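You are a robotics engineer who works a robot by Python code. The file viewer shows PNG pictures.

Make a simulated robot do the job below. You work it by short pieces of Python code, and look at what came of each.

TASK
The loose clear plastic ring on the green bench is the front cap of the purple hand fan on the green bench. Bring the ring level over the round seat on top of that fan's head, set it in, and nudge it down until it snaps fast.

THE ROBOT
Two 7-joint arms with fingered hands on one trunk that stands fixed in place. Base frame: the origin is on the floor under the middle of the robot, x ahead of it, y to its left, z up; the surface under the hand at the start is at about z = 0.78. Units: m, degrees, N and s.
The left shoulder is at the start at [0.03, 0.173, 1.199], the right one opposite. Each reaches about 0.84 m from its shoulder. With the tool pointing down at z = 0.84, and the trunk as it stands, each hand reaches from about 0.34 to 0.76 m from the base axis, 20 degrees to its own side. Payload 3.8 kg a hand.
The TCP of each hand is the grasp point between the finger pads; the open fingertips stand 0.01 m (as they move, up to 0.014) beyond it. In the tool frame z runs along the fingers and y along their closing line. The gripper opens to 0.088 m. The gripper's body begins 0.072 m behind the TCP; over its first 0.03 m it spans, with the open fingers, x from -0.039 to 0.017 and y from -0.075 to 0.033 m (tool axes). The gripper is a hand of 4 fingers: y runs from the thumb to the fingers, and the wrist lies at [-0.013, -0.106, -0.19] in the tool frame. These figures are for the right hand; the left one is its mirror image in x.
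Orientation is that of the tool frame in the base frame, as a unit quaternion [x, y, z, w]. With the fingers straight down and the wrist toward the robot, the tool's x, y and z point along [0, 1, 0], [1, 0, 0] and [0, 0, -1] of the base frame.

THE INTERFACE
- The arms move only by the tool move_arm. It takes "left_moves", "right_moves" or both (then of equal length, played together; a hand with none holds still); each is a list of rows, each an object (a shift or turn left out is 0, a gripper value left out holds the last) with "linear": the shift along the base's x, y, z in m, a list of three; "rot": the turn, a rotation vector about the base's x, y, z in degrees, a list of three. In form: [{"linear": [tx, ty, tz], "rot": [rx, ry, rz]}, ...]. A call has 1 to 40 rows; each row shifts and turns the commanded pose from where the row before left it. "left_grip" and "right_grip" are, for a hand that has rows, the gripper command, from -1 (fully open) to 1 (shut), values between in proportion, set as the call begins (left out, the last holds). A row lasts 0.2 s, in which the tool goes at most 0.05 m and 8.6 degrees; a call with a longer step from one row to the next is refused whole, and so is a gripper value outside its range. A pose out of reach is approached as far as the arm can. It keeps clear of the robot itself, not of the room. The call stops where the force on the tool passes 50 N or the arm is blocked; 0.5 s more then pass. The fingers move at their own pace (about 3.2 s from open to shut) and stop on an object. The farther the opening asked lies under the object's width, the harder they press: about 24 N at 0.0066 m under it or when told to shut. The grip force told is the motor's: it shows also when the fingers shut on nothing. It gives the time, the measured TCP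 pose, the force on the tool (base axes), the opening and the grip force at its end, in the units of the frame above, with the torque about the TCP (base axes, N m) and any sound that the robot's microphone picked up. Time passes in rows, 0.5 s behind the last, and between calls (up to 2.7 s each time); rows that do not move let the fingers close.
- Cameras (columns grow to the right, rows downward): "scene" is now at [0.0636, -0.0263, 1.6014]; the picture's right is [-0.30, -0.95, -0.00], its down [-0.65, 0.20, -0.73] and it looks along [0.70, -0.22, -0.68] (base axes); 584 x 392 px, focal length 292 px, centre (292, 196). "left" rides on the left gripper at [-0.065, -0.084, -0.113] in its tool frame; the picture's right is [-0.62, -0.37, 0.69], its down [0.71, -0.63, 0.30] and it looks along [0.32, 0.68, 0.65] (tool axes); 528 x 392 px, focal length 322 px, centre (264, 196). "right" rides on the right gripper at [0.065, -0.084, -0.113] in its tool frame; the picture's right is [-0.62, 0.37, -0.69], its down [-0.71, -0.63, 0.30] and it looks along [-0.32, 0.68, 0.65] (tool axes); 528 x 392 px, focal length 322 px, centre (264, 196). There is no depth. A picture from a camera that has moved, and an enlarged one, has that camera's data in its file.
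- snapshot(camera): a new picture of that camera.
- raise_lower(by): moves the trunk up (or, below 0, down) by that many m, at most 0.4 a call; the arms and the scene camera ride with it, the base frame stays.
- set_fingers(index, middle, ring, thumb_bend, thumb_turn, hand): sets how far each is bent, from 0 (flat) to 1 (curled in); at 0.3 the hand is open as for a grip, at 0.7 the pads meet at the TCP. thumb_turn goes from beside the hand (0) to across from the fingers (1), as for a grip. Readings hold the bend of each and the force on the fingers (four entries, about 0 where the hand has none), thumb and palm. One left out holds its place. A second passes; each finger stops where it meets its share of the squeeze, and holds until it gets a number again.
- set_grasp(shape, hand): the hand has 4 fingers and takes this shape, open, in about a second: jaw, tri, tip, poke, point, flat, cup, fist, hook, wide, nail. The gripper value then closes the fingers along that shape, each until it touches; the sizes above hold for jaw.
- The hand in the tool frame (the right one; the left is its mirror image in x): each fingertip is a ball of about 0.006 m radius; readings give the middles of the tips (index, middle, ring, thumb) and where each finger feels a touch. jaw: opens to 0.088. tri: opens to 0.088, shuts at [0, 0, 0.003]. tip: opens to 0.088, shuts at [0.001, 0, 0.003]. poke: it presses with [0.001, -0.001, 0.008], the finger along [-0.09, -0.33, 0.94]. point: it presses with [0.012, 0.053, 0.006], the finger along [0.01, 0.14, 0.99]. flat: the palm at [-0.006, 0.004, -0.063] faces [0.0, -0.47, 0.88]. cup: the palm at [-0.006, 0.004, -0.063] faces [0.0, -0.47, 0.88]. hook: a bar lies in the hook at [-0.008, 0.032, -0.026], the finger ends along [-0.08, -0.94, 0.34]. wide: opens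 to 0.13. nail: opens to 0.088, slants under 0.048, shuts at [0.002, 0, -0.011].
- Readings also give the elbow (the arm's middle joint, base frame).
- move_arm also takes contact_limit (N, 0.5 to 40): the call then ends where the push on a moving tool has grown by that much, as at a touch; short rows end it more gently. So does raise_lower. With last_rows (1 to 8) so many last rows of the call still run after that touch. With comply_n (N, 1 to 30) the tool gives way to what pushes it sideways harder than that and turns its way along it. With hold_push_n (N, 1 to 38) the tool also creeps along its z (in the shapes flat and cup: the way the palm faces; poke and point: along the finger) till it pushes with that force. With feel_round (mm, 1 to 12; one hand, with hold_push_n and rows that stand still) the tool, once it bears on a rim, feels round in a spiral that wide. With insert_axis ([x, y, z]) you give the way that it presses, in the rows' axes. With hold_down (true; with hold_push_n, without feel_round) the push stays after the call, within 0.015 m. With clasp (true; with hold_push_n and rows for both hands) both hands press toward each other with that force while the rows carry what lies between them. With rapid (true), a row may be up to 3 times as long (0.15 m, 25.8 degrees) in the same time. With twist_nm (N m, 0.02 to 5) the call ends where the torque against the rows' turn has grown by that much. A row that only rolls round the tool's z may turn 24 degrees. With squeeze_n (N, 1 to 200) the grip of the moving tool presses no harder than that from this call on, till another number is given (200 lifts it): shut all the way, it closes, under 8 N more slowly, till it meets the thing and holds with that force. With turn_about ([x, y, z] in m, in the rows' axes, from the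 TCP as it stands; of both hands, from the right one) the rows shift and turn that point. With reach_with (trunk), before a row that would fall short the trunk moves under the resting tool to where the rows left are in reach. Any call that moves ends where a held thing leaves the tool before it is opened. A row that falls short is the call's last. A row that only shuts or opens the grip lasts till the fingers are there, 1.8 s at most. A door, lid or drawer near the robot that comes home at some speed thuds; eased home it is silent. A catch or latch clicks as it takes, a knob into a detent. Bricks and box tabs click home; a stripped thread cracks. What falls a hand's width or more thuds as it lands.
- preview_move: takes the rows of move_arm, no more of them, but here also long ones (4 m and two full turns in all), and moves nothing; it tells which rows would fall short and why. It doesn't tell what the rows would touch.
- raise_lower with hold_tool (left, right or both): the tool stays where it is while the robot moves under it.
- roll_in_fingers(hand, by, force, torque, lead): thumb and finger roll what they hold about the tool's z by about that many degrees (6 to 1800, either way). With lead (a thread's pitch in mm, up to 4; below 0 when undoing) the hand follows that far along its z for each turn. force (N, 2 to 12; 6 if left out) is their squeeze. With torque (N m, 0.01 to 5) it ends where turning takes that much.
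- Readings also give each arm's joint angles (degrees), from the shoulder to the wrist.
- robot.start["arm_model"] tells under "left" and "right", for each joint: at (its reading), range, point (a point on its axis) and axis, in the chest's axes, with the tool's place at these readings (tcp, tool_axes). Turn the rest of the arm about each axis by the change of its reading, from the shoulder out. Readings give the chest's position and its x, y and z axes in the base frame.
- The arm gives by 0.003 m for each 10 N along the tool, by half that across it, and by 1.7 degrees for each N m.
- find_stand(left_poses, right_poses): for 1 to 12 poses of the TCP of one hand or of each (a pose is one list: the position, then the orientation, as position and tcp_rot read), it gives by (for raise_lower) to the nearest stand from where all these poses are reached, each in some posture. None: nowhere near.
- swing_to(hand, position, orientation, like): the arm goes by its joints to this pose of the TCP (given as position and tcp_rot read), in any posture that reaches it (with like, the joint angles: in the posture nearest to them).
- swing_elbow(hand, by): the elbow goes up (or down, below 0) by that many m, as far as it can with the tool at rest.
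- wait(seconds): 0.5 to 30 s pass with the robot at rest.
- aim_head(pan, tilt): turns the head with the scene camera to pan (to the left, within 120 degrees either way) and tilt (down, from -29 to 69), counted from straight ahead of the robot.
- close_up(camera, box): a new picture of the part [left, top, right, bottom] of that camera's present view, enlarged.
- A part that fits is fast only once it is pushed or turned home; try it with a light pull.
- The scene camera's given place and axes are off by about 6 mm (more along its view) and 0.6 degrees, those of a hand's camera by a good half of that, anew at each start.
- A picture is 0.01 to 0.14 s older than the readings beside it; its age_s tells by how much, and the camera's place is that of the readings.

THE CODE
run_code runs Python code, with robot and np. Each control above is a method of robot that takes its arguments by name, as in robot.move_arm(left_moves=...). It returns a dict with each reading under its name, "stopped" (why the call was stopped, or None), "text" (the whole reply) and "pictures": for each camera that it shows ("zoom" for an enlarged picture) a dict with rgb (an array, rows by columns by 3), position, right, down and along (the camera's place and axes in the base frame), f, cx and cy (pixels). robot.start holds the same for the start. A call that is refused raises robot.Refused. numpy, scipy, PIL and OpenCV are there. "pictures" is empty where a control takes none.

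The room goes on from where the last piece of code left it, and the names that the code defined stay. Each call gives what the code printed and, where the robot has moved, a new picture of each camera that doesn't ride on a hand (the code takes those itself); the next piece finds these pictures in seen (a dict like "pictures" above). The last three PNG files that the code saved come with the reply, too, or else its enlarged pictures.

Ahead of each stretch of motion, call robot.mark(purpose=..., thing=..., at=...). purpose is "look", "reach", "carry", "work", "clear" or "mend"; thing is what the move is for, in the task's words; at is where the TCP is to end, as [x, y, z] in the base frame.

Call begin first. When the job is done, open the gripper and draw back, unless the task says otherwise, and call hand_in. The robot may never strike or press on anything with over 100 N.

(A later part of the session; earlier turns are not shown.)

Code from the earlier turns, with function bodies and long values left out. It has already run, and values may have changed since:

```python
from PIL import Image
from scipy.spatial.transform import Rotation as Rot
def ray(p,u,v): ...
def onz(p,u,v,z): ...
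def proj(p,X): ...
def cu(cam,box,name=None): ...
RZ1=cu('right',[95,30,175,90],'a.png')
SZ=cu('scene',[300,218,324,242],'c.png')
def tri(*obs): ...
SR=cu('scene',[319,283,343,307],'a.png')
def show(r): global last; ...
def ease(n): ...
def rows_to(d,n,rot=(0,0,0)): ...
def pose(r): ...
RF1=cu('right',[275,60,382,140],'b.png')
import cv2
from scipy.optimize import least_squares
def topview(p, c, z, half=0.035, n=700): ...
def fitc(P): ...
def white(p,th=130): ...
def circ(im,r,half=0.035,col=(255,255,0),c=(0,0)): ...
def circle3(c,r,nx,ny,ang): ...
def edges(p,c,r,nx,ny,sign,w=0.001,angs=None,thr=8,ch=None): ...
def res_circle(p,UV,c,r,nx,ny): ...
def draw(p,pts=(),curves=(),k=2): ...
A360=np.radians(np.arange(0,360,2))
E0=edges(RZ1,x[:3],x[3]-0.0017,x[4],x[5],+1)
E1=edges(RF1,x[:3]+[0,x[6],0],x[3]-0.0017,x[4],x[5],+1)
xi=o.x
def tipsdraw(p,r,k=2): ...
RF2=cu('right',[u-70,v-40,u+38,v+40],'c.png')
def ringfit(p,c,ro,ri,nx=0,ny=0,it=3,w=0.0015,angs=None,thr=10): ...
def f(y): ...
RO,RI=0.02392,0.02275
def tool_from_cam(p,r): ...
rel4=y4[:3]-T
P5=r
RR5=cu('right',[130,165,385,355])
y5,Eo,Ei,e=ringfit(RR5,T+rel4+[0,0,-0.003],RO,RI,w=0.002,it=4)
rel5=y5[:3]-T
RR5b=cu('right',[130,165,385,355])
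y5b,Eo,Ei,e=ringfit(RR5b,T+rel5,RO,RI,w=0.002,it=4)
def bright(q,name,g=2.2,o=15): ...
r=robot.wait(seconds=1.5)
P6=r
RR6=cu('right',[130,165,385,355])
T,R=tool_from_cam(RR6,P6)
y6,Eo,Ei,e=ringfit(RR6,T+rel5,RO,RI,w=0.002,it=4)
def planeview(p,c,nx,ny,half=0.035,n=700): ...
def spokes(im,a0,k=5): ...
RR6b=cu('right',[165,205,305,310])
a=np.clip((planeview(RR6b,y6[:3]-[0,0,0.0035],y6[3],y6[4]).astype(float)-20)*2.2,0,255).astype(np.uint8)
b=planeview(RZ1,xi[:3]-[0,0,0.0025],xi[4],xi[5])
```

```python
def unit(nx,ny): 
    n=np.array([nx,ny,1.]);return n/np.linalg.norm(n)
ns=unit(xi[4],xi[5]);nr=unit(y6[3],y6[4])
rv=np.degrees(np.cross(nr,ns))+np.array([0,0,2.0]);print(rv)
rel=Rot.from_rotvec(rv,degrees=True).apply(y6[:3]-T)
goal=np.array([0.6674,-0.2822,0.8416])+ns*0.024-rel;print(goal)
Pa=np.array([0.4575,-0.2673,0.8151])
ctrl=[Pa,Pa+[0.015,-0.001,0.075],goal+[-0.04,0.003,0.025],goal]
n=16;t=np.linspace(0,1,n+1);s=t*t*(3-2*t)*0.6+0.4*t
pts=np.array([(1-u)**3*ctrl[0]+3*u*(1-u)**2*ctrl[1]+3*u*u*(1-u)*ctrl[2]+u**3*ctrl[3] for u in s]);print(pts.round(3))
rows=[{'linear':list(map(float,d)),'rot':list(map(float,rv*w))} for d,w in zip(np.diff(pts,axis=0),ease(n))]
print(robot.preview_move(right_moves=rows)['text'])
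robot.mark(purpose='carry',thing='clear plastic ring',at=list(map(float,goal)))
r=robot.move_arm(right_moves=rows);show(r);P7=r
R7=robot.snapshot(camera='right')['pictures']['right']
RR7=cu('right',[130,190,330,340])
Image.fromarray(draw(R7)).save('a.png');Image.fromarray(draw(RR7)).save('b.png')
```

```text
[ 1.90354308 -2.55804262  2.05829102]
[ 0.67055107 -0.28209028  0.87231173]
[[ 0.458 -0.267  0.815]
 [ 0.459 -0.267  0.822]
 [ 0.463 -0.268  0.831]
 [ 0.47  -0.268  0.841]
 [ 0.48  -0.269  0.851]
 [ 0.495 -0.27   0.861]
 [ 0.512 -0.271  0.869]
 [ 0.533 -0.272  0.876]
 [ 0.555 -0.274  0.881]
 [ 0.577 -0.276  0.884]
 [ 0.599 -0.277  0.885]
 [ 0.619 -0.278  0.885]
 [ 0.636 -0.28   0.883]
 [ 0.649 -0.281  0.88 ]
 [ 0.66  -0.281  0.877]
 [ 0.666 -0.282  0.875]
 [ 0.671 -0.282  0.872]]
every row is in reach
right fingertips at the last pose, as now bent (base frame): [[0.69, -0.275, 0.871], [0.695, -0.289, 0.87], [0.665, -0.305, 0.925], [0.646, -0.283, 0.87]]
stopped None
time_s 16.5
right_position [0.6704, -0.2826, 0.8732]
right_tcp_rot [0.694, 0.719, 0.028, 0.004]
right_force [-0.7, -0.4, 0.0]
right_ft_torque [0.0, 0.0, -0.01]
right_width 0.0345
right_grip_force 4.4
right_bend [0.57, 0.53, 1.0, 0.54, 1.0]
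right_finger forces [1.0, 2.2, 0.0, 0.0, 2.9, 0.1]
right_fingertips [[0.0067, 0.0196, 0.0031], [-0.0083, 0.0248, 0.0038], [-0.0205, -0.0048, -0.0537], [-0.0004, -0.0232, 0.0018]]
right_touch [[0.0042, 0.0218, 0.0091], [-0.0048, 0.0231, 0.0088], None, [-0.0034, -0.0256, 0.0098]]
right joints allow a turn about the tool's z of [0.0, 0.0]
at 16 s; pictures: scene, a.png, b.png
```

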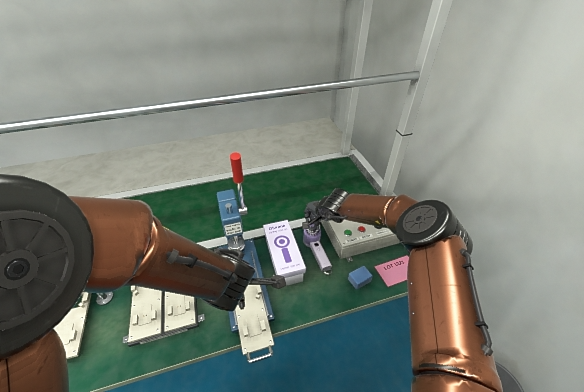

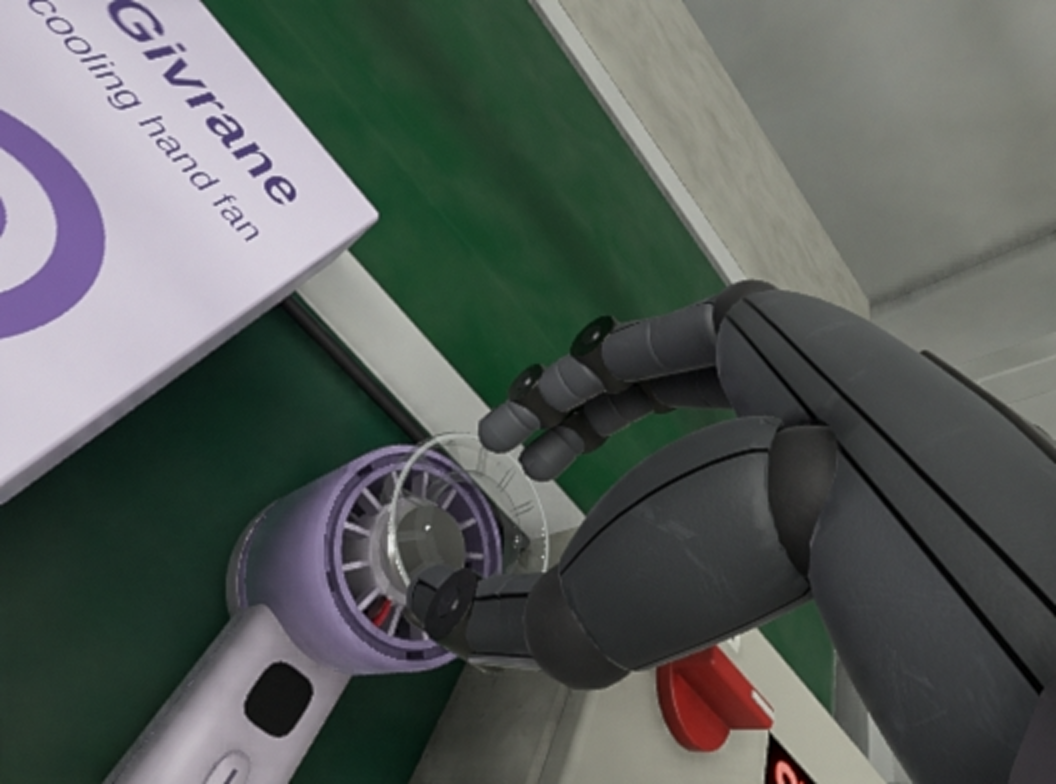

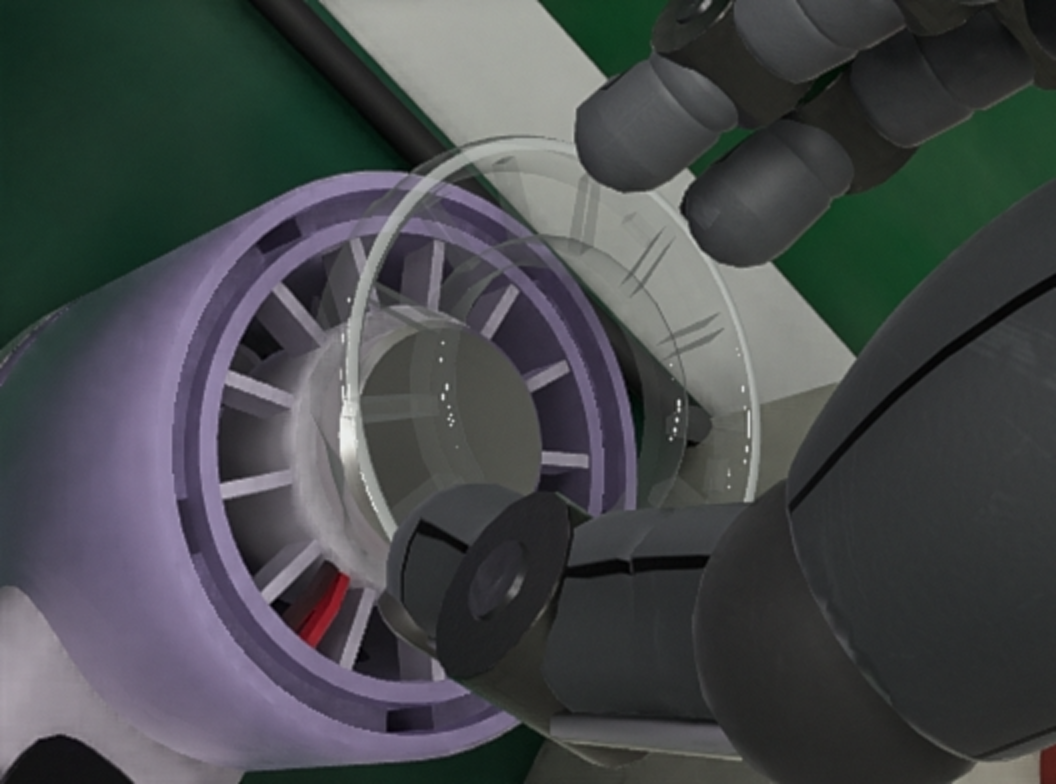

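```python
def seatfit(p,c,r,nx,ny,it=4,w=0.002,angs=None,thr=6):
    y=np.r_[c,nx,ny]
    for k in range(it):
        E=edges(p,y[:3],r,y[3],y[4],+1,w=w,angs=angs,thr=thr)
        o=least_squares(lambda y:res_circle(p,E,y[:3],r,y[3],y[4]),y,x_scale=[.001]*3+[.01]*2,loss='cauchy',f_scale=.4)
        y=o.x;w=max(w*.6,0.0004)
    return y,E,np.median(abs(o.fun))
H=np.array([(380,188),(300,213),(260,245),(205,335),(182,450),(182,520),(215,605),(290,690),(390,730),(450,720),(625,480),(605,380),(545,275),(470,210)])/2
o=least_squares(lambda y:res_circle(RR7,H,y[:3],xi[3],xi[4],xi[5]),xi[:3]);print(o.x,o.fun.round(1))
s7,E7,e=seatfit(RR7,o.x,xi[3],xi[4],xi[5],w=0.0008);print('seat',s7,np.degrees(s7[3:]),e,len(E7))
# ring: predict from camera frame
def cam_R(p): return np.array([p['right'],p['down'],p['along']]).T
def carry(y,p0,p1):
    M=cam_R(p1)@np.linalg.inv(cam_R(p0));c=p1['position']+M@(y[:3]-p0['position']);n=M@unit(y[3],y[4]);return np.r_[c,n[:2]/n[2]]
yp=carry(y6,RR6,RR7);print('ring pred',yp,np.degrees(yp[3:]))
y7,Eo,Ei,e=ringfit(RR7,yp[:3],RO,RI,yp[3],yp[4],w=0.0005,it=2);print('ring',y7,np.degrees(y7[3:]),e,len(Eo))
d=y7[:3]-s7[:3];n=unit(*s7[3:]);print('height',d@n,'lateral',d-n*(d@n))
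Image.fromarray(draw(RR7,np.r_[E7,Eo,Ei],[circle3(s7[:3],xi[3],*s7[3:],A360),circle3(y7[:3],RO,*y7[3:],A360)])).save('a.png')
S7=cu('scene',[298,208,334,240]);Image.fromarray(draw(S7)).save('b.png')
# scale from the scene camera
c=[0.4509,-0.2706,0.785]
a=edges(SR,c,0.0246,0,0,-1,w=0.0012,thr=4);b=edges(SR,c,0.0230,0,0,+1,w=0.0012,thr=4)
o=least_squares(lambda y:np.r_[res_circle(SR,a,[y[0],y[1],0.785],y[2],0,0),res_circle(SR,b,[y[0],y[1],0.785],y[3],0,0)],[c[0],c[1],.0245,.023],x_scale=.001,loss='soft_l1');print('scene ring',o.x,o.x[2:].mean(),np.std(o.fun))
c=onz(SZ,300,203,0.840)
a=edges(SZ,c,0.027,xi[4],xi[5],+1,w=0.0012,thr=2)
o=least_squares(lambda y:res_circle(SZ,a,[y[0],y[1],0.840],y[2],xi[4],xi[5]),[c[0],c[1],.027],x_scale=.001,loss='cauchy');print('scene seat',o.x,np.median(abs(o.fun)),len(a))
```

```text
[ 0.66838058 -0.28514266  0.83856706] [ 2.7  1.2 -0.4 -3.2 -2.5  1.6  1.4  1.2  1.1 -2.3  1.6 -1.3 -2.3  0.8]
seat [ 0.66674613 -0.28409065  0.84123221 -0.04440954 -0.00741703] [-2.54447901 -0.42496478] 0.07826656360996319 100
ring pred [ 0.66646028 -0.28328773  0.8663179  -0.04324583 -0.01106831] [-2.47780368 -0.63416743]
ring [ 0.6666336  -0.28335119  0.8660429  -0.04465523 -0.00738695] [-2.55855615 -0.42324086] 0.18417091409120762 63
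height 0.02478509375989557 lateral [9.87048898e-04 9.23103934e-04 5.06810778e-05]
scene ring [ 0.45089087 -0.27059776  0.02439619  0.02321174] 0.023803963023484954 0.4346072730495221
scene seat [ 0.66032144 -0.28652492  0.02692049] 0.33837799547723524 120
at 16 s; pictures: a.png, b.png
```

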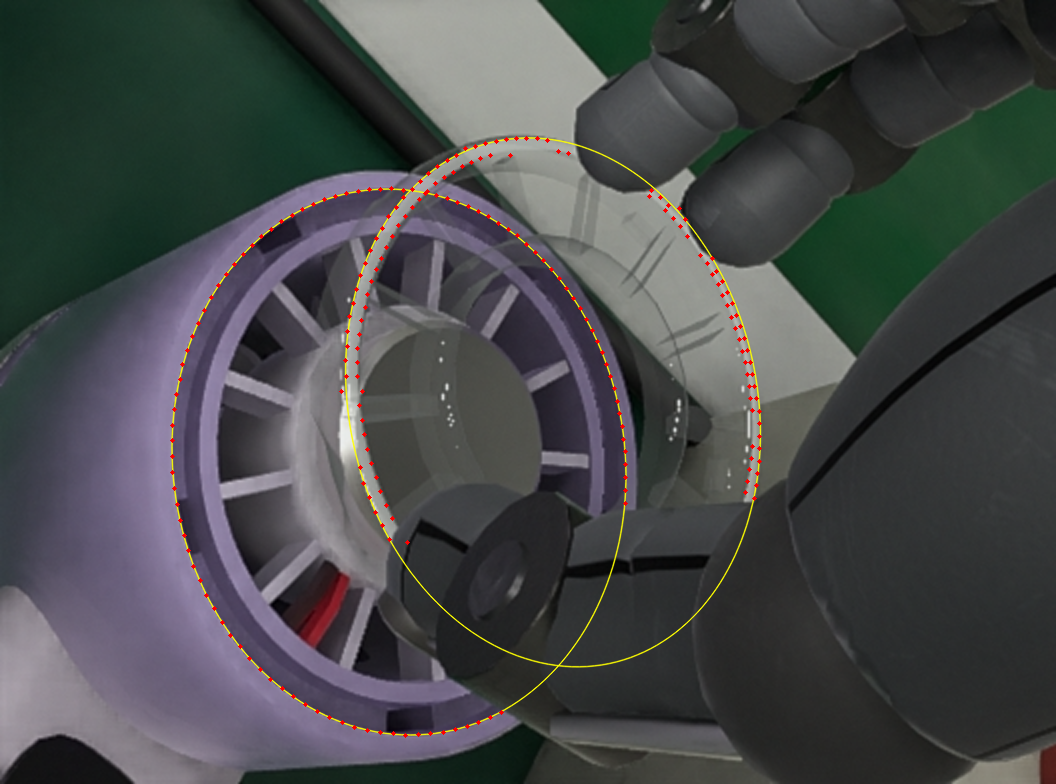

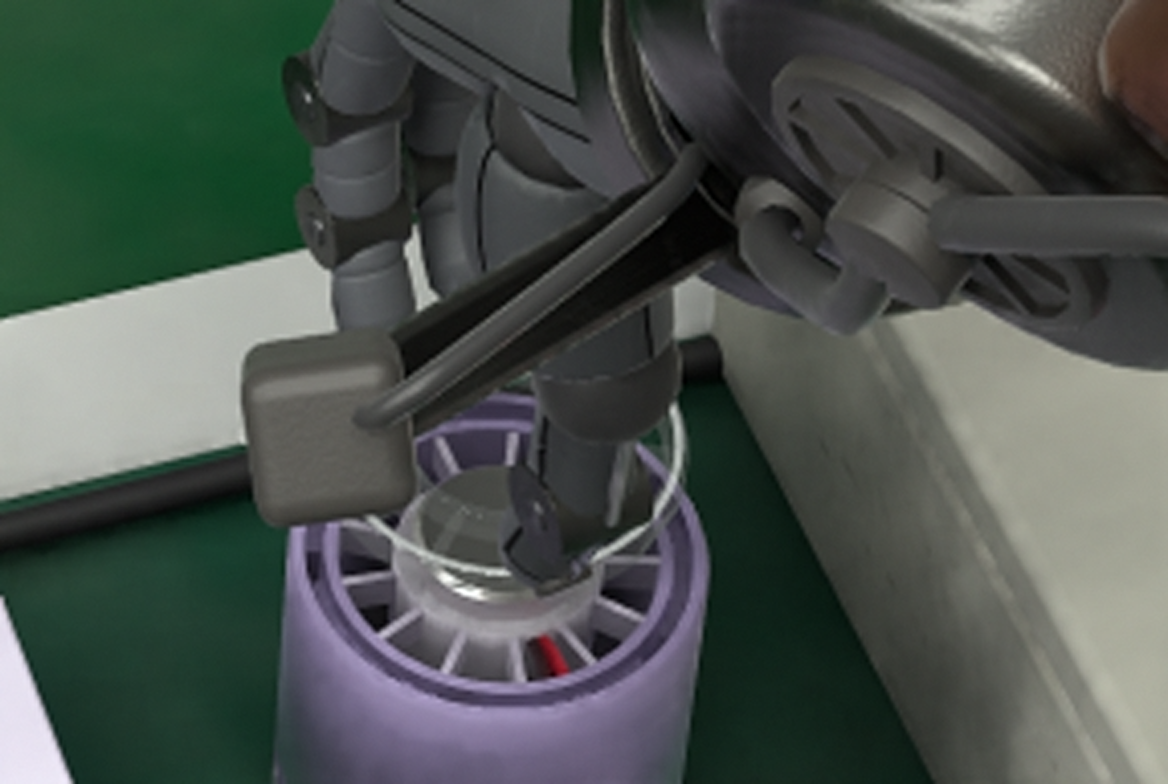

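```python
n7=unit(*s7[3:])
# inner band of the seat in the hand view: unknown height and two radii
Hb=np.array([(380,224),(300,255),(235,340),(208,450),(225,560),(290,655),(400,694),(598,470),(570,350),(480,255)])/2
o=least_squares(lambda y:res_circle(RR7,Hb,s7[:3]+n7*y[0],y[1],*s7[3:]),[0,0.023],x_scale=.001);h,rb=o.x;print(o.x)
a=edges(RR7,s7[:3]+n7*h,rb+0.0009,*s7[3:],-1,w=0.0006,thr=5);b=edges(RR7,s7[:3]+n7*h,rb-0.0009,*s7[3:],+1,w=0.0006,thr=5)
o=least_squares(lambda y:np.r_[res_circle(RR7,a,s7[:3]+n7*y[0],y[1],*s7[3:]),res_circle(RR7,b,s7[:3]+n7*y[0],y[2],*s7[3:])],[h,rb+.0009,rb-.0009],x_scale=.001,loss='cauchy',f_scale=.4);print('band hand',o.x,o.x[1:].mean());band=o.x
for q,c,thr in ((SZ,np.array([0.6603,-0.2865,0.840]),2),(RZ1,np.array([0.6675,-0.28145,0.84156]),5)):
    c=c+n7*band[0]
    a=edges(q,c,band[1],*s7[3:],-1,w=0.0009,thr=thr);b=edges(q,c,band[2],*s7[3:],+1,w=0.0009,thr=thr)
    o=least_squares(lambda y:np.r_[res_circle(q,a,[y[0],y[1],c[2]],y[2],*s7[3:]),res_circle(q,b,[y[0],y[1],c[2]],y[3],*s7[3:])],[c[0],c[1],band[1],band[2]],x_scale=.001,loss='cauchy');print('band',o.x,o.x[2:].mean())
# bundle: seat in hand views with camera turn error and place noise
s2,E2,e=seatfit(RF2,[0.6674,-0.283,0.8405],xi[3],xi[4],xi[5],w=0.002,it=5);print(s2,e,len(E2))
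views=[(RZ1,E0),(RF1,E1),(RR7,E7)]
def adj(p,rv,dp):
    M=cam_R(p)@Rot.from_rotvec(rv).as_matrix();q=dict(p);q['right'],q['down'],q['along']=M.T;q['position']=p['position']+dp;return q
def f(x):
    out=[res_circle(adj(p,x[6:9],x[9+3*i:12+3*i]),E,x[:3],x[3],x[4],x[5])/0.3 for i,(p,E) in enumerate(views)]
    return np.concatenate(out+[x[6:9]/0.005,x[9:]/0.0007])
o=least_squares(f,np.r_[xi[:6],np.zeros(12)],x_scale=.001,loss='soft_l1',f_scale=2);print('bundle',o.x[:6],np.degrees(o.x[6:9]),o.x[9:].round(4))
# scene view of ring against seat
ss,Es,e=seatfit(S7,[0.6603,-0.2865,0.840],xi[3],*s7[3:],w=0.002,thr=2);print(ss,e,len(Es))
o=least_squares(lambda y:res_circle(S7,Es,[y[0],y[1],0.840],xi[3],*s7[3:]),ss[:2],x_scale=.001,loss='cauchy',f_scale=.4);cs=np.r_[o.x,0.840];print(cs)
ims=[]
for k in (1.0,1.02):
    c=RR7['position']+(y7[:3]-RR7['position'])*k;d=c-s7[:3];print(k,d@n7,d-n7*(d@n7))
    ims.append(draw(S7,(),[circle3(cs,xi[3],*s7[3:],A360),circle3(cs+d,(RO+RI)/2*k,*y7[3:],A360)],k=3)[380:1100,400:1100])
Image.fromarray(np.hstack(ims)).save('a.png')
```

```text
[-0.00083587  0.02326446]
band hand [-0.00036233  0.02412285  0.02229846] 0.023210659228984503
band [ 0.6603169  -0.28650655  0.02411689  0.02230914] 0.023213011096073377
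band [ 0.66747491 -0.28145258  0.02410937  0.02228889] 0.02319912889831048
[ 0.66679969 -0.28381665  0.84072496 -0.04503616 -0.00893916] 0.10863515396871254 105
bundle [ 0.66576939 -0.28424439  0.84184181  0.02681579 -0.04051869 -0.00638293] [-0.28560977  0.0698752   0.0538895 ] [-0.0002 -0.0002 -0.0002  0.0002 -0.      0.0002 -0.      0.0002  0.    ]
[ 0.65870898 -0.2858388   0.84209212 -0.03234353 -0.00497855] 0.22742333366289988 83
[ 0.660395   -0.28656517  0.84      ]
1.0 0.02478509375989557 [9.87048898e-04 9.23103934e-04 5.06810778e-05]
1.02 0.022365327525618556 [ 0.00263237 -0.00027585  0.00011486]
at 16 s; pictures: a.png
```

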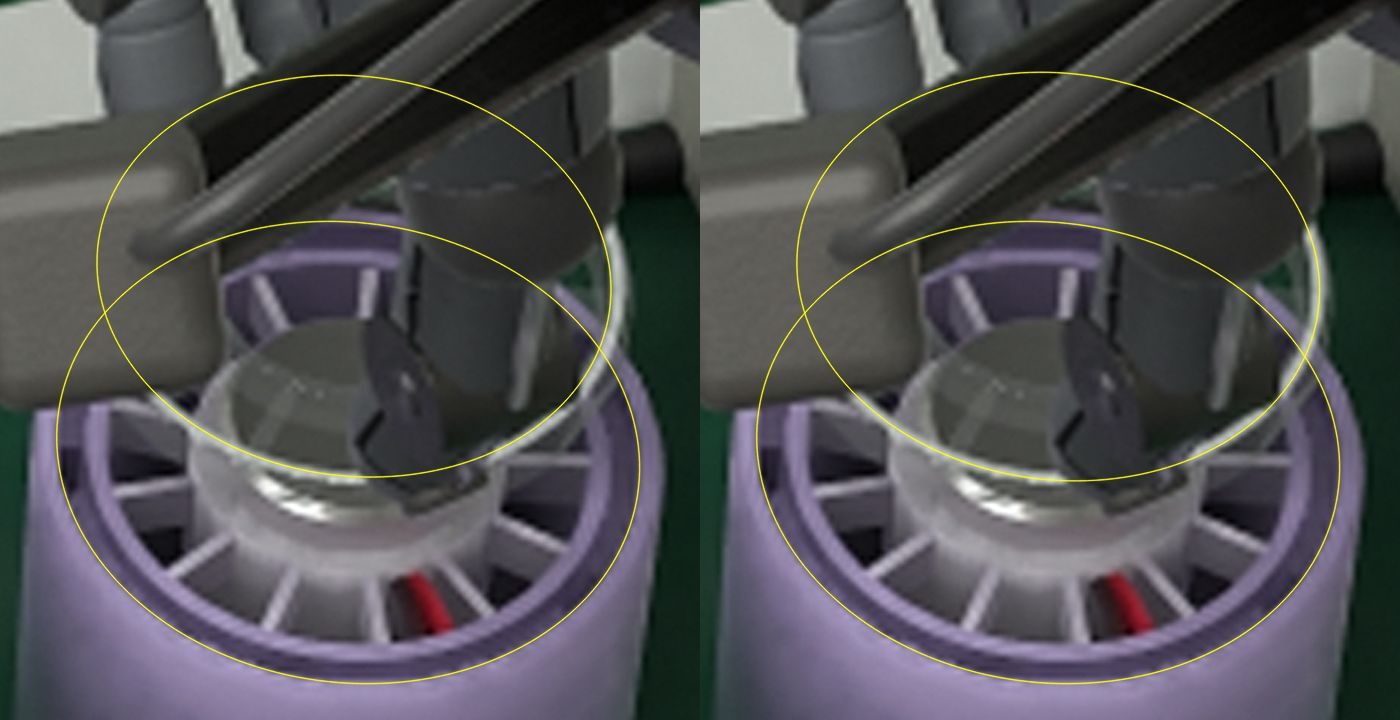

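```python
K=1.021;RO,RI=0.02392*K,0.02275*K
y7k=np.r_[RR7['position']+(y7[:3]-RR7['position'])*K,y7[3:]]
NS=unit(-0.0405,-0.0064)
d=y7k[:3]-s7[:3];lat=d-n7*(d@n7)
mv=-lat-NS*0.010;print(mv)
robot.mark(purpose='carry',thing='clear plastic ring',at=list(map(float,np.array(P7['right_position'])-lat-NS*0.02)))
r=robot.move_arm(right_moves=rows_to(mv,4));show(r);P8=r
def measure(yprev,pprev,sprev,name='a.png'):
    q=cu('right',[130,190,330,340])
    s,E,e=seatfit(q,sprev[:3],xi[3],*sprev[3:],w=0.0015,it=5);print('seat',s[:3].round(4),np.degrees(s[3:]).round(2),round(e,2),len(E))
    yp=carry(yprev,pprev,q)
    y,Eo,Ei,e=ringfit(q,yp[:3],RO,RI,yp[3],yp[4],w=0.0005,it=2);print('ring',y[:3].round(4),np.degrees(y[3:]).round(2),round(e,2),len(Eo),'slip',(y-yp)[:3].round(4))
    n=unit(*s[3:])
    for yy in (y,yp):
        d=yy[:3]-s[:3];print('height',round(d@n,4),'lateral',(d-n*(d@n)).round(4))
    Image.fromarray(draw(q,(),[circle3(s[:3],xi[3],*s[3:],A360),circle3(y[:3],RO,*y[3:],A360)])).save(name)
    return q,y,s
RR8,y8,s8=measure(y7k,RR7,s7)
```

```text
[-0.00230997  0.00039974 -0.01010967]
stopped None
time_s 17.5
right_position [0.669, -0.2823, 0.8618]
right_tcp_rot [0.694, 0.719, 0.028, 0.004]
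right_force [-0.2, 0.3, -0.4]
right_ft_torque [0.0, 0.01, 0.0]
right_width 0.0345
right_grip_force 4.0
right_bend [0.57, 0.53, 1.0, 0.54, 1.0]
right_finger forces [0.9, 2.2, 0.1, 0.0, 2.8, 0.0]
right_fingertips [[0.0067, 0.0196, 0.0031], [-0.0083, 0.0248, 0.0038], [-0.0205, -0.0048, -0.0537], [-0.0004, -0.0232, 0.0018]]
right_touch [[0.0038, 0.0218, 0.0093], [-0.0053, 0.0226, 0.0089], None, [-0.0032, -0.0272, 0.009]]
right joints allow a turn about the tool's z of [0.0, 0.0]
seat [ 0.6664 -0.2844  0.8412] [-2.69 -0.51] 0.12 89
ring [ 0.666  -0.2843  0.8543] [-2.75 -0.58] 0.17 67 slip [-0.0002  0.0001  0.0002]
height 0.0131 lateral [0.0002 0.0002 0.    ]
height 0.0129 lateral [0.0003 0.0001 0.    ]
at 18 s; pictures: scene, a.png
```

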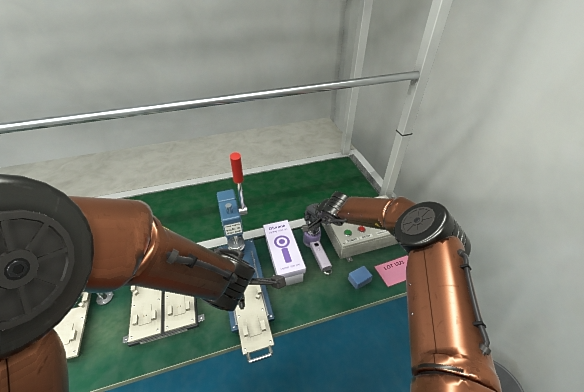

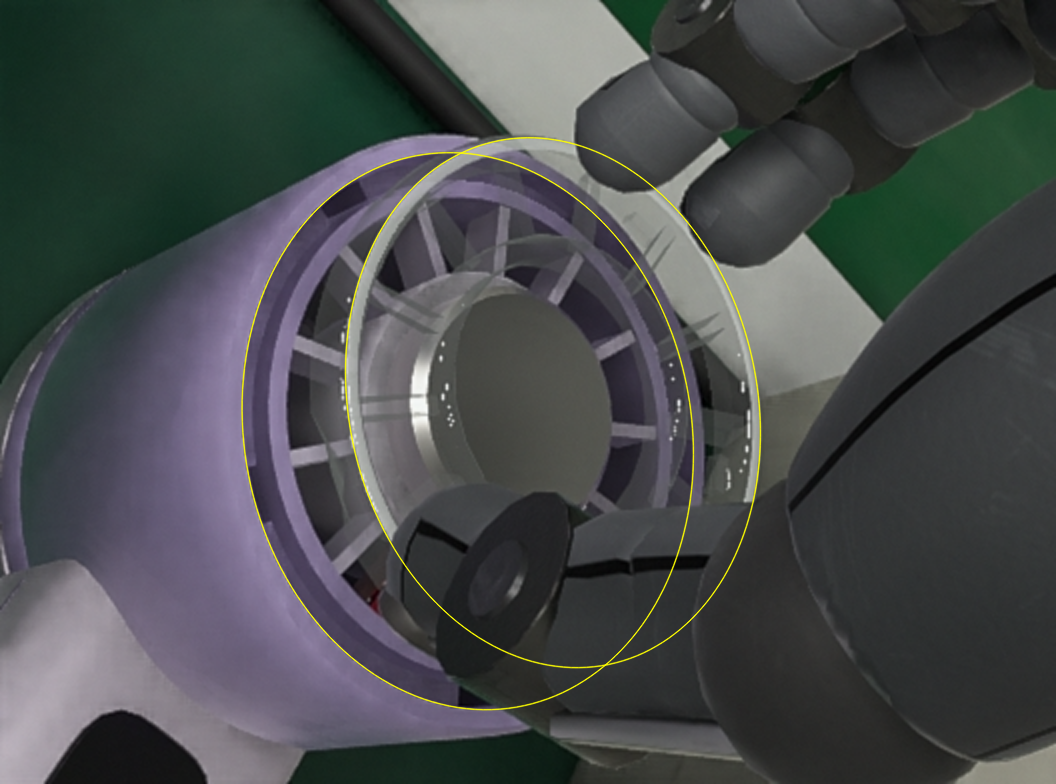

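```python
rows=[{'linear':list(map(float,-NS*0.0015+[-0.0002,-0.0001,0]))},{'linear':list(map(float,-NS*0.0015))}]+[{'linear':list(map(float,-NS*0.001))}]*11
r=robot.move_arm(right_moves=rows,contact_limit=3);show(r);P9=r
RR9,y9,s9=measure(y8,RR8,s8)
Image.fromarray(draw(RR9)).save('b.png')
```

```text
stopped stopped in row 10 (right hand): the force on the tool changed by as much as was asked; the commanded pose now lies on the row's line, as far along as the tool got
time_s 20.0
right_position [0.6684, -0.282, 0.8544]
right_tcp_rot [0.694, 0.72, 0.027, 0.004]
right_force [0.2, -1.1, -1.9]
right_ft_torque [0.0, 0.04, 0.04]
right_width 0.0351
right_grip_force 5.4
right_bend [0.57, 0.53, 1.0, 0.54, 1.0]
right_finger forces [2.1, 2.6, 0.0, 0.0, 4.6, 0.0]
right_fingertips [[0.0067, 0.0196, 0.0031], [-0.0083, 0.0248, 0.0038], [-0.0208, -0.0037, -0.0533], [-0.0004, -0.0232, 0.0018]]
right_touch [[0.0043, 0.0219, 0.0097], [-0.0043, 0.0224, 0.0095], None, [-0.0039, -0.0257, 0.0094]]
right joints allow a turn about the tool's z of [0.0, 0.0]
heard snap
stopped in row 10 (right hand) the force on the tool changed by as much as was asked; the commanded pose now lies on the row's line, as far along as the tool got
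seat [ 0.6651 -0.2842  0.8417] [-2.76  0.64] 0.16 77
ring [ 0.6654 -0.2844  0.8455] [-2.43 -0.71] 0.12 67 slip [-0.     -0.0003  0.0002]
height 0.0038 lateral [ 0.0004 -0.0002  0.    ]
height 0.0035 lateral [0.0005 0.     0.    ]
at 20 s; pictures: scene, a.png, b.png
```

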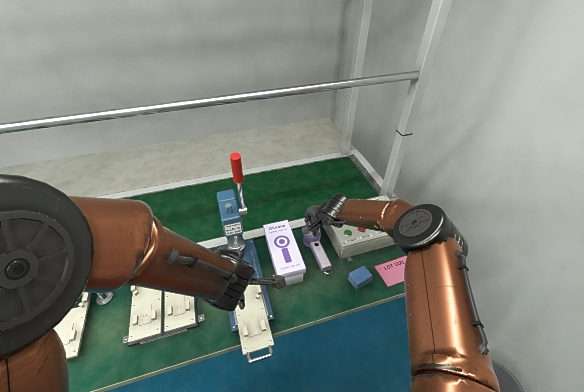

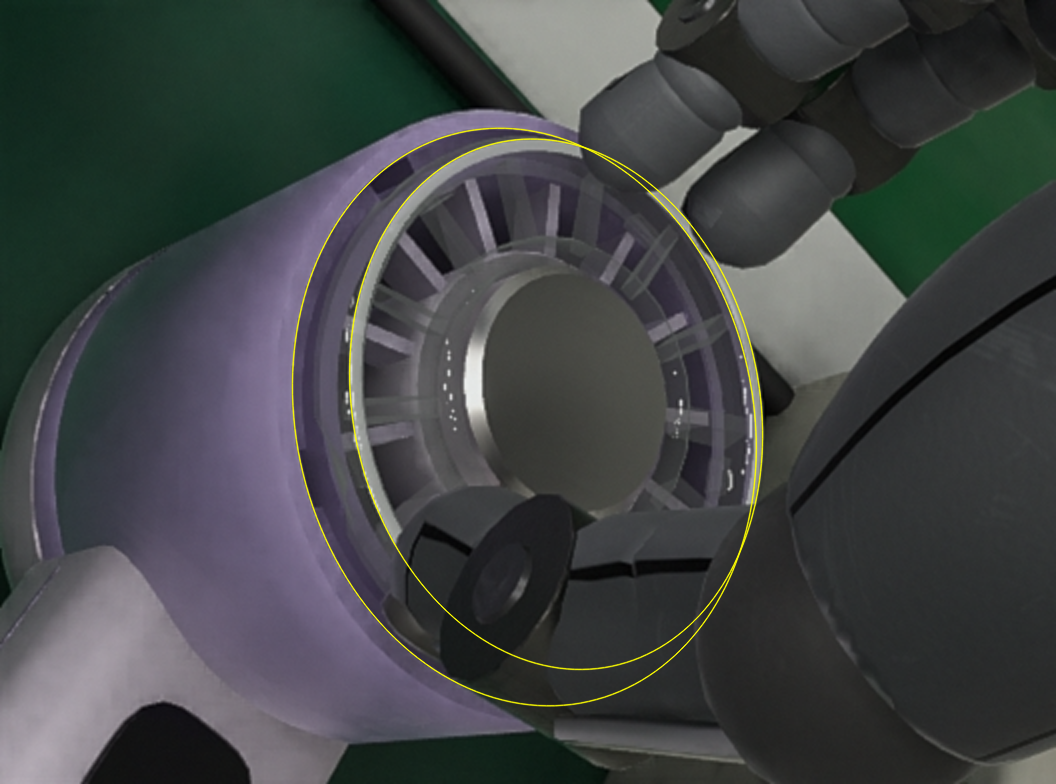

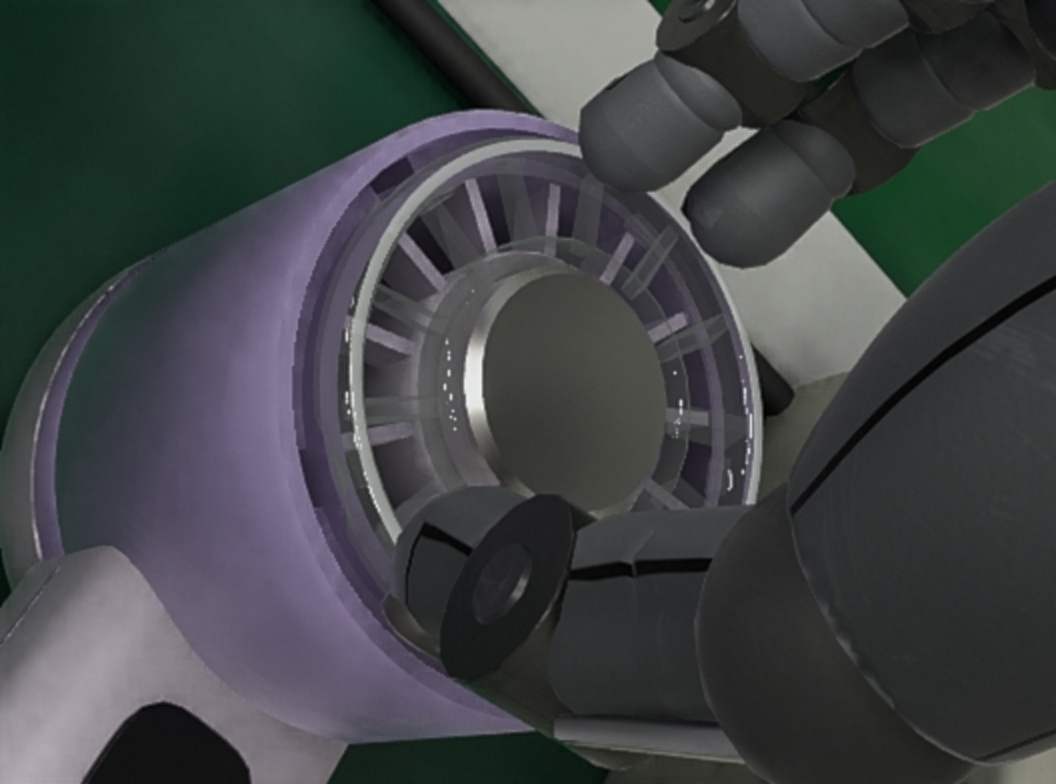

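```python
print(P9['text'])
AN=np.radians(np.arange(35,185,2))
def seat2(q,s0):
    y=np.array(s0,float)
    for w in (0.001,0.0006,0.0004):
        E=edges(q,y[:3],xi[3],y[3],y[4],+1,w=w,angs=AN,thr=4)
        o=least_squares(lambda c:res_circle(q,E,c,xi[3],y[3],y[4]),y[:3],x_scale=.001,loss='cauchy',f_scale=.4);y[:3]=o.x
    return y,E,np.median(abs(o.fun))
n9=unit(*y9[3:])
s9b,E,e=seat2(RR9,np.r_[y9[:3]-n9*0.0037,y9[3:]]);d=y9[:3]-s9b[:3];print(s9b,e,len(E),d@n9,d-n9*(d@n9))
Image.fromarray(draw(RR9,E,[circle3(y9[:3]-n9*0.0037,xi[3],*y9[3:],A360)])).save('a.png')
Image.fromarray(draw(cu('right',[170,205,270,280]))).save('b.png')
S9=cu('scene',[298,214,330,242]);Image.fromarray(draw(S9)).save('c.png')
```

```text
time_s: 20.0
left_position: [0.4289, -0.0153, 1.0201]
left_tcp_rot: [0.708, 0.706, 0.0, 0.0]
left_force: [0.4, 0.3, -0.4]
left_ft_torque: [-0.01, 0.01, 0.01]
left_width: 0.0876
left_grip_force: 0.0
left_shape: jaw
left_bend: [0.3, 0.3, 0.3, 0.3, 0.97]
left_finger forces: [0.0, 0.0, 0.0, 0.1, 0.0, 0.1]
left_fingertips: [[-0.0044, 0.0489, 0.0019], [0.0096, 0.0501, 0.0034], [0.0228, 0.0495, 0.0], [0.001, -0.0499, 0.0011]]
left_joint angles: [-39.3, 39.1, -10.7, 126.8, -109.5, 28.7, 131.4]
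left_elbow: [0.2152, 0.1205, 1.4631]
right_position: [0.6684, -0.282, 0.8544]
right_tcp_rot: [0.694, 0.72, 0.027, 0.004]
right_force: [0.2, -1.1, -1.9]
right_ft_torque: [0.0, 0.04, 0.04]
right_width: 0.0351
right_grip_force: 5.4
right_shape: tri
right_bend: [0.57, 0.53, 1.0, 0.54, 1.0]
right_finger forces: [2.1, 2.6, 0.0, 0.0, 4.6, 0.0]
right_fingertips: [[0.0067, 0.0196, 0.0031], [-0.0083, 0.0248, 0.0038], [-0.0208, -0.0037, -0.0533], [-0.0004, -0.0232, 0.0018]]
right_touch: [[0.0043, 0.0219, 0.0097], [-0.0043, 0.0224, 0.0095], -, [-0.0039, -0.0257, 0.0094]]
right_joint angles: [33.7, 73.9, 29.9, 63.9, 90.3, -17.2, -141.8]
right_elbow: [0.3092, -0.3474, 1.1993]
right joints allow a turn about the tool's z of: [0.0, 0.0]
trunk travel left (down, up): [-0.206, 0.384]
chest position: [0.0005, -0.0001, 1.1997]
chest axes: [[1.0, 0.0, -0.0003], [0.0, 1.0, 0.0001], [0.0003, -0.0001, 1.0]]
head pan, tilt: [-17.4, 42.9]
heard: snap
stopped in row 10 (right hand): the force on the tool changed by as much as was asked; the commanded pose now lies on the row's line, as far along as the tool got
[ 0.66562313 -0.28433574  0.8405592  -0.04246188 -0.01246272] 0.12771068081361017 75 0.0049471399723781135 [-1.43457471e-05  4.28651085e-07 -6.03805299e-07]
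at 20 s; pictures: a.png, b.png, c.png
```

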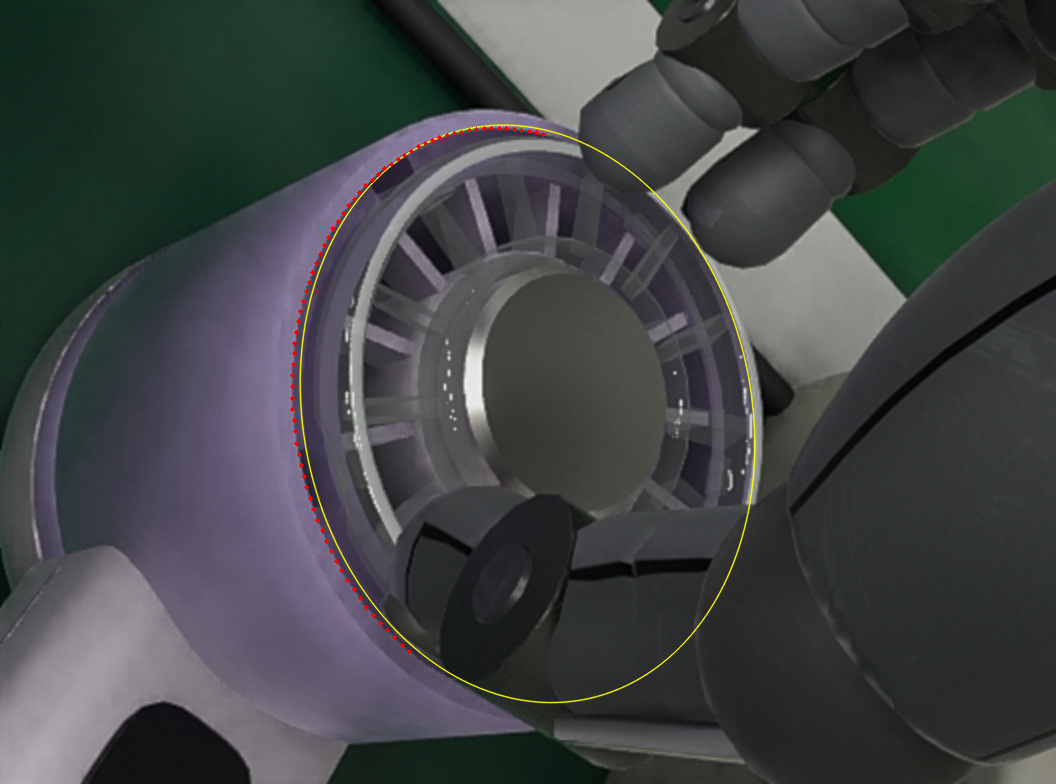

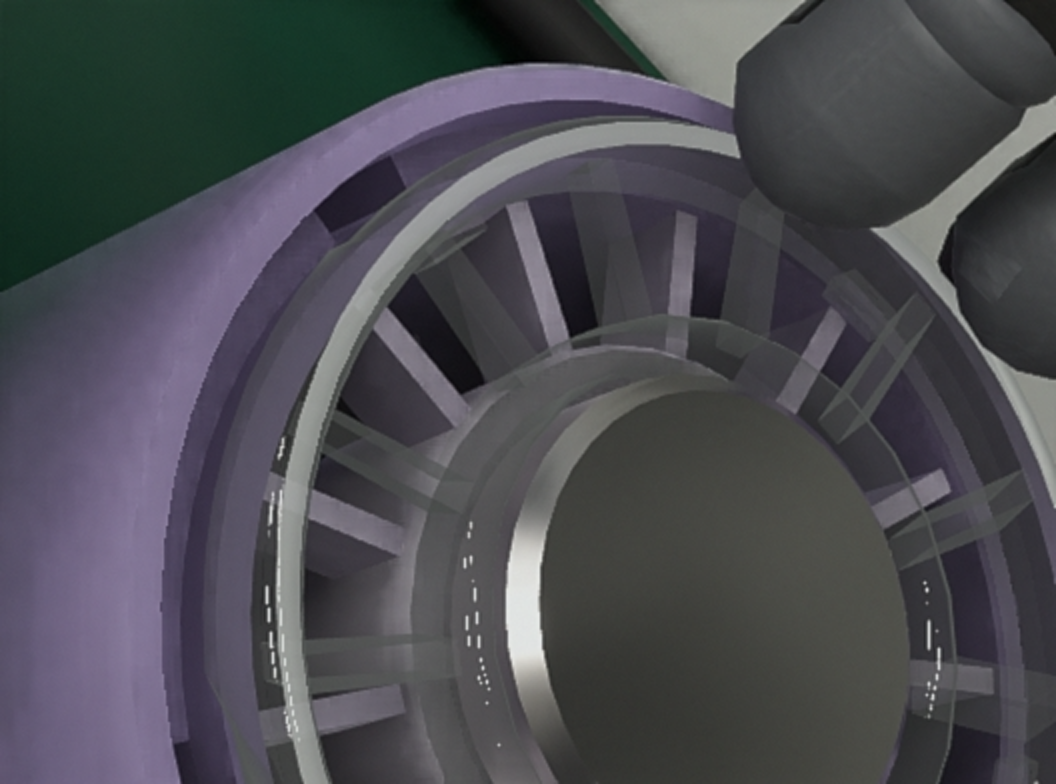

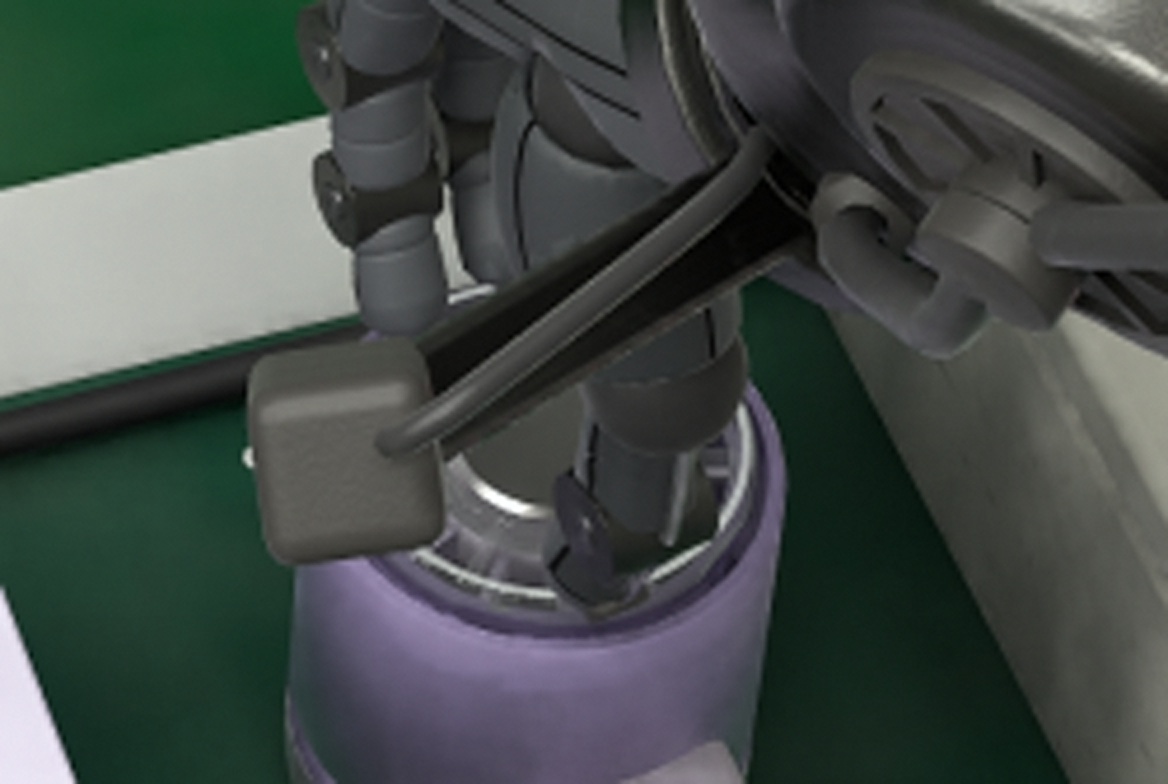

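```python
robot.mark(purpose='work',thing='clear plastic ring',at=[0.6685,-0.282,0.852])
rows=[{'linear':list(map(float,-NS*0.0007))}]*6
r=robot.move_arm(right_moves=rows,contact_limit=8);show(r);P10=r
def measure2(yprev,pprev,h=0.0048,name='a.png'):
    q=cu('right',[130,190,330,340]);yp=carry(yprev,pprev,q)
    y,Eo,Ei,e=ringfit(q,yp[:3],RO,RI,yp[3],yp[4],w=0.0009,it=3);print('ring',y[:3].round(4),np.degrees(y[3:]).round(2),round(e,2),len(Eo),'slip',(y-yp)[:3].round(4))
    n=unit(*y[3:]);s,E,e=seat2(q,np.r_[y[:3]-n*h,y[3:]]);d=y[:3]-s[:3];print('seat',s[:3].round(4),round(e,2),len(E),'height',round(d@n,5),'lat',(d-n*(d@n)).round(5))
    Image.fromarray(draw(q,(),[circle3(s[:3],xi[3],*s[3:],A360),circle3(y[:3],RO,*y[3:],A360)])).save(name)
    return q,y,s
RR10,y10,s10=measure2(y9,RR9)
S10=cu('scene',[298,214,330,242])
```

```text
stopped None
time_s 21.6
right_position [0.6682, -0.2819, 0.8539]
right_tcp_rot [0.694, 0.719, 0.028, 0.004]
right_force [-0.4, -0.4, 3.6]
right_ft_torque [0.0, 0.08, 0.04]
right_width 0.032
right_grip_force 5.8
right_bend [0.59, 0.52, 1.0, 0.55, 1.0]
right_finger forces [0.4, 3.7, 0.0, 0.0, 6.7, 0.0]
right_fingertips [[0.0068, 0.0184, 0.0025], [-0.0077, 0.0248, 0.0054], [-0.0208, -0.0037, -0.0533], [-0.0005, -0.0225, 0.0032]]
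right_touch [[0.0039, 0.0191, 0.0097], [-0.0039, 0.0241, 0.0102], None, [-0.0023, -0.0244, 0.0091]]
right joints allow a turn about the tool's z of [0.0, 0.0]
ring [ 0.6663 -0.2832  0.845 ] [-1.33 -0.46] 0.12 64 slip [0.0011 0.0003 0.    ]
seat [ 0.6665 -0.2832  0.8399] 0.13 75 height 0.00508 lat [-1.3e-04  6.0e-05 -0.0e+00]
at 22 s; pictures: scene, a.png
```

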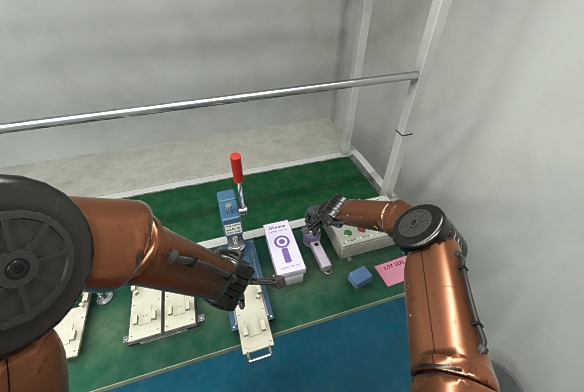

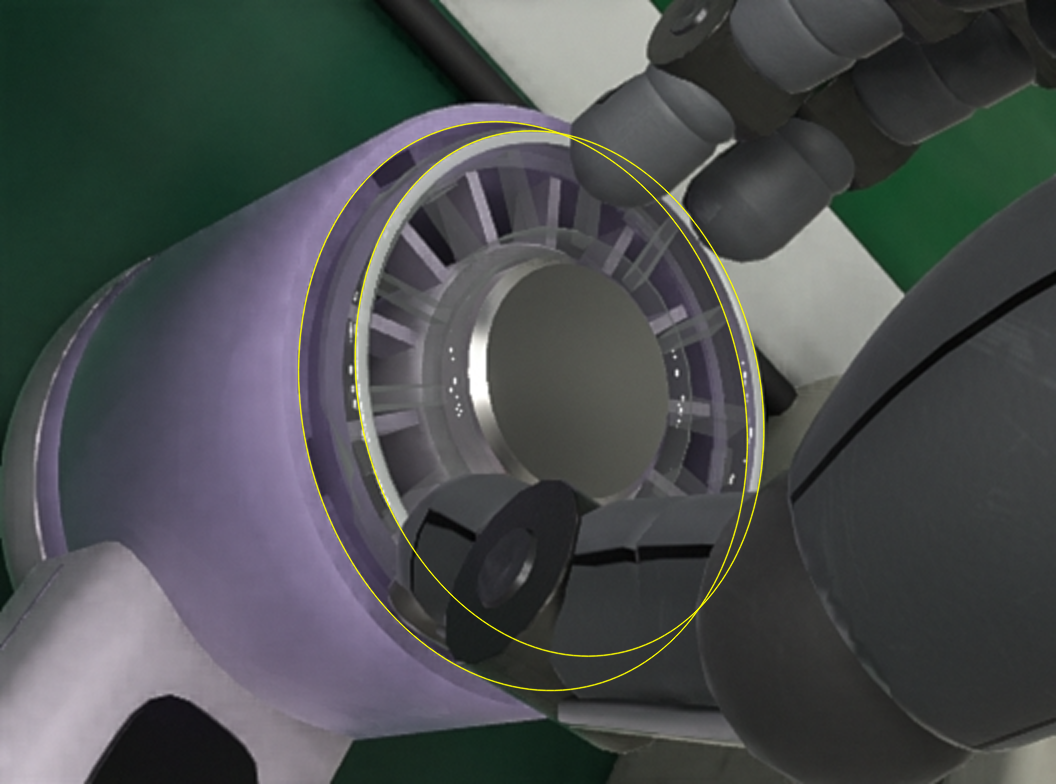

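```python
robot.mark(purpose='work',thing='clear plastic ring',at=[0.6683,-0.282,0.8565])
rows=[{'linear':list(map(float,NS*0.001))}]*6+[{'linear':[0,0,0]}]*3
r=robot.move_arm(right_moves=rows);show(r);P11=r
RR11,y11,s11=measure2(y9,RR9)
```

```text
stopped stopped in row 8 (right hand): the held thing left the tool; the commanded pose is now the measured one
time_s 23.3
right_position [0.668, -0.2817, 0.8578]
right_tcp_rot [0.694, 0.719, 0.028, 0.004]
right_force [0.3, 0.3, 0.2]
right_ft_torque [-0.01, -0.03, 0.0]
right_width 0.0267
right_grip_force 0.0
right_bend [0.61, 0.58, 0.97, 0.58, 1.0]
right_finger forces [0.1, 0.0, 0.0, 0.0, 0.0, 0.0]
right_fingertips [[0.0076, 0.0161, 0.0028], [-0.007, 0.0195, 0.0032], [-0.0207, -0.0063, -0.0488], [0.0002, -0.0187, 0.0017]]
left_mean force [0.37, -0.41, 0.02]
right_mean force [0.01, 0.33, 0.0]
right joints allow a turn about the tool's z of [0.0, 0.0]
stopped in row 8 (right hand) the held thing left the tool; the commanded pose is now the measured one
ring [ 0.6648 -0.2841  0.8467] [-2.57  0.08] 0.14 59 slip [ 0.0005  0.0005 -0.0028]
seat [ 0.6649 -0.284   0.8419] 0.12 75 height 0.0048 lat [ 9.e-05 -6.e-05  0.e+00]
at 23 s; pictures: scene, a.png
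```

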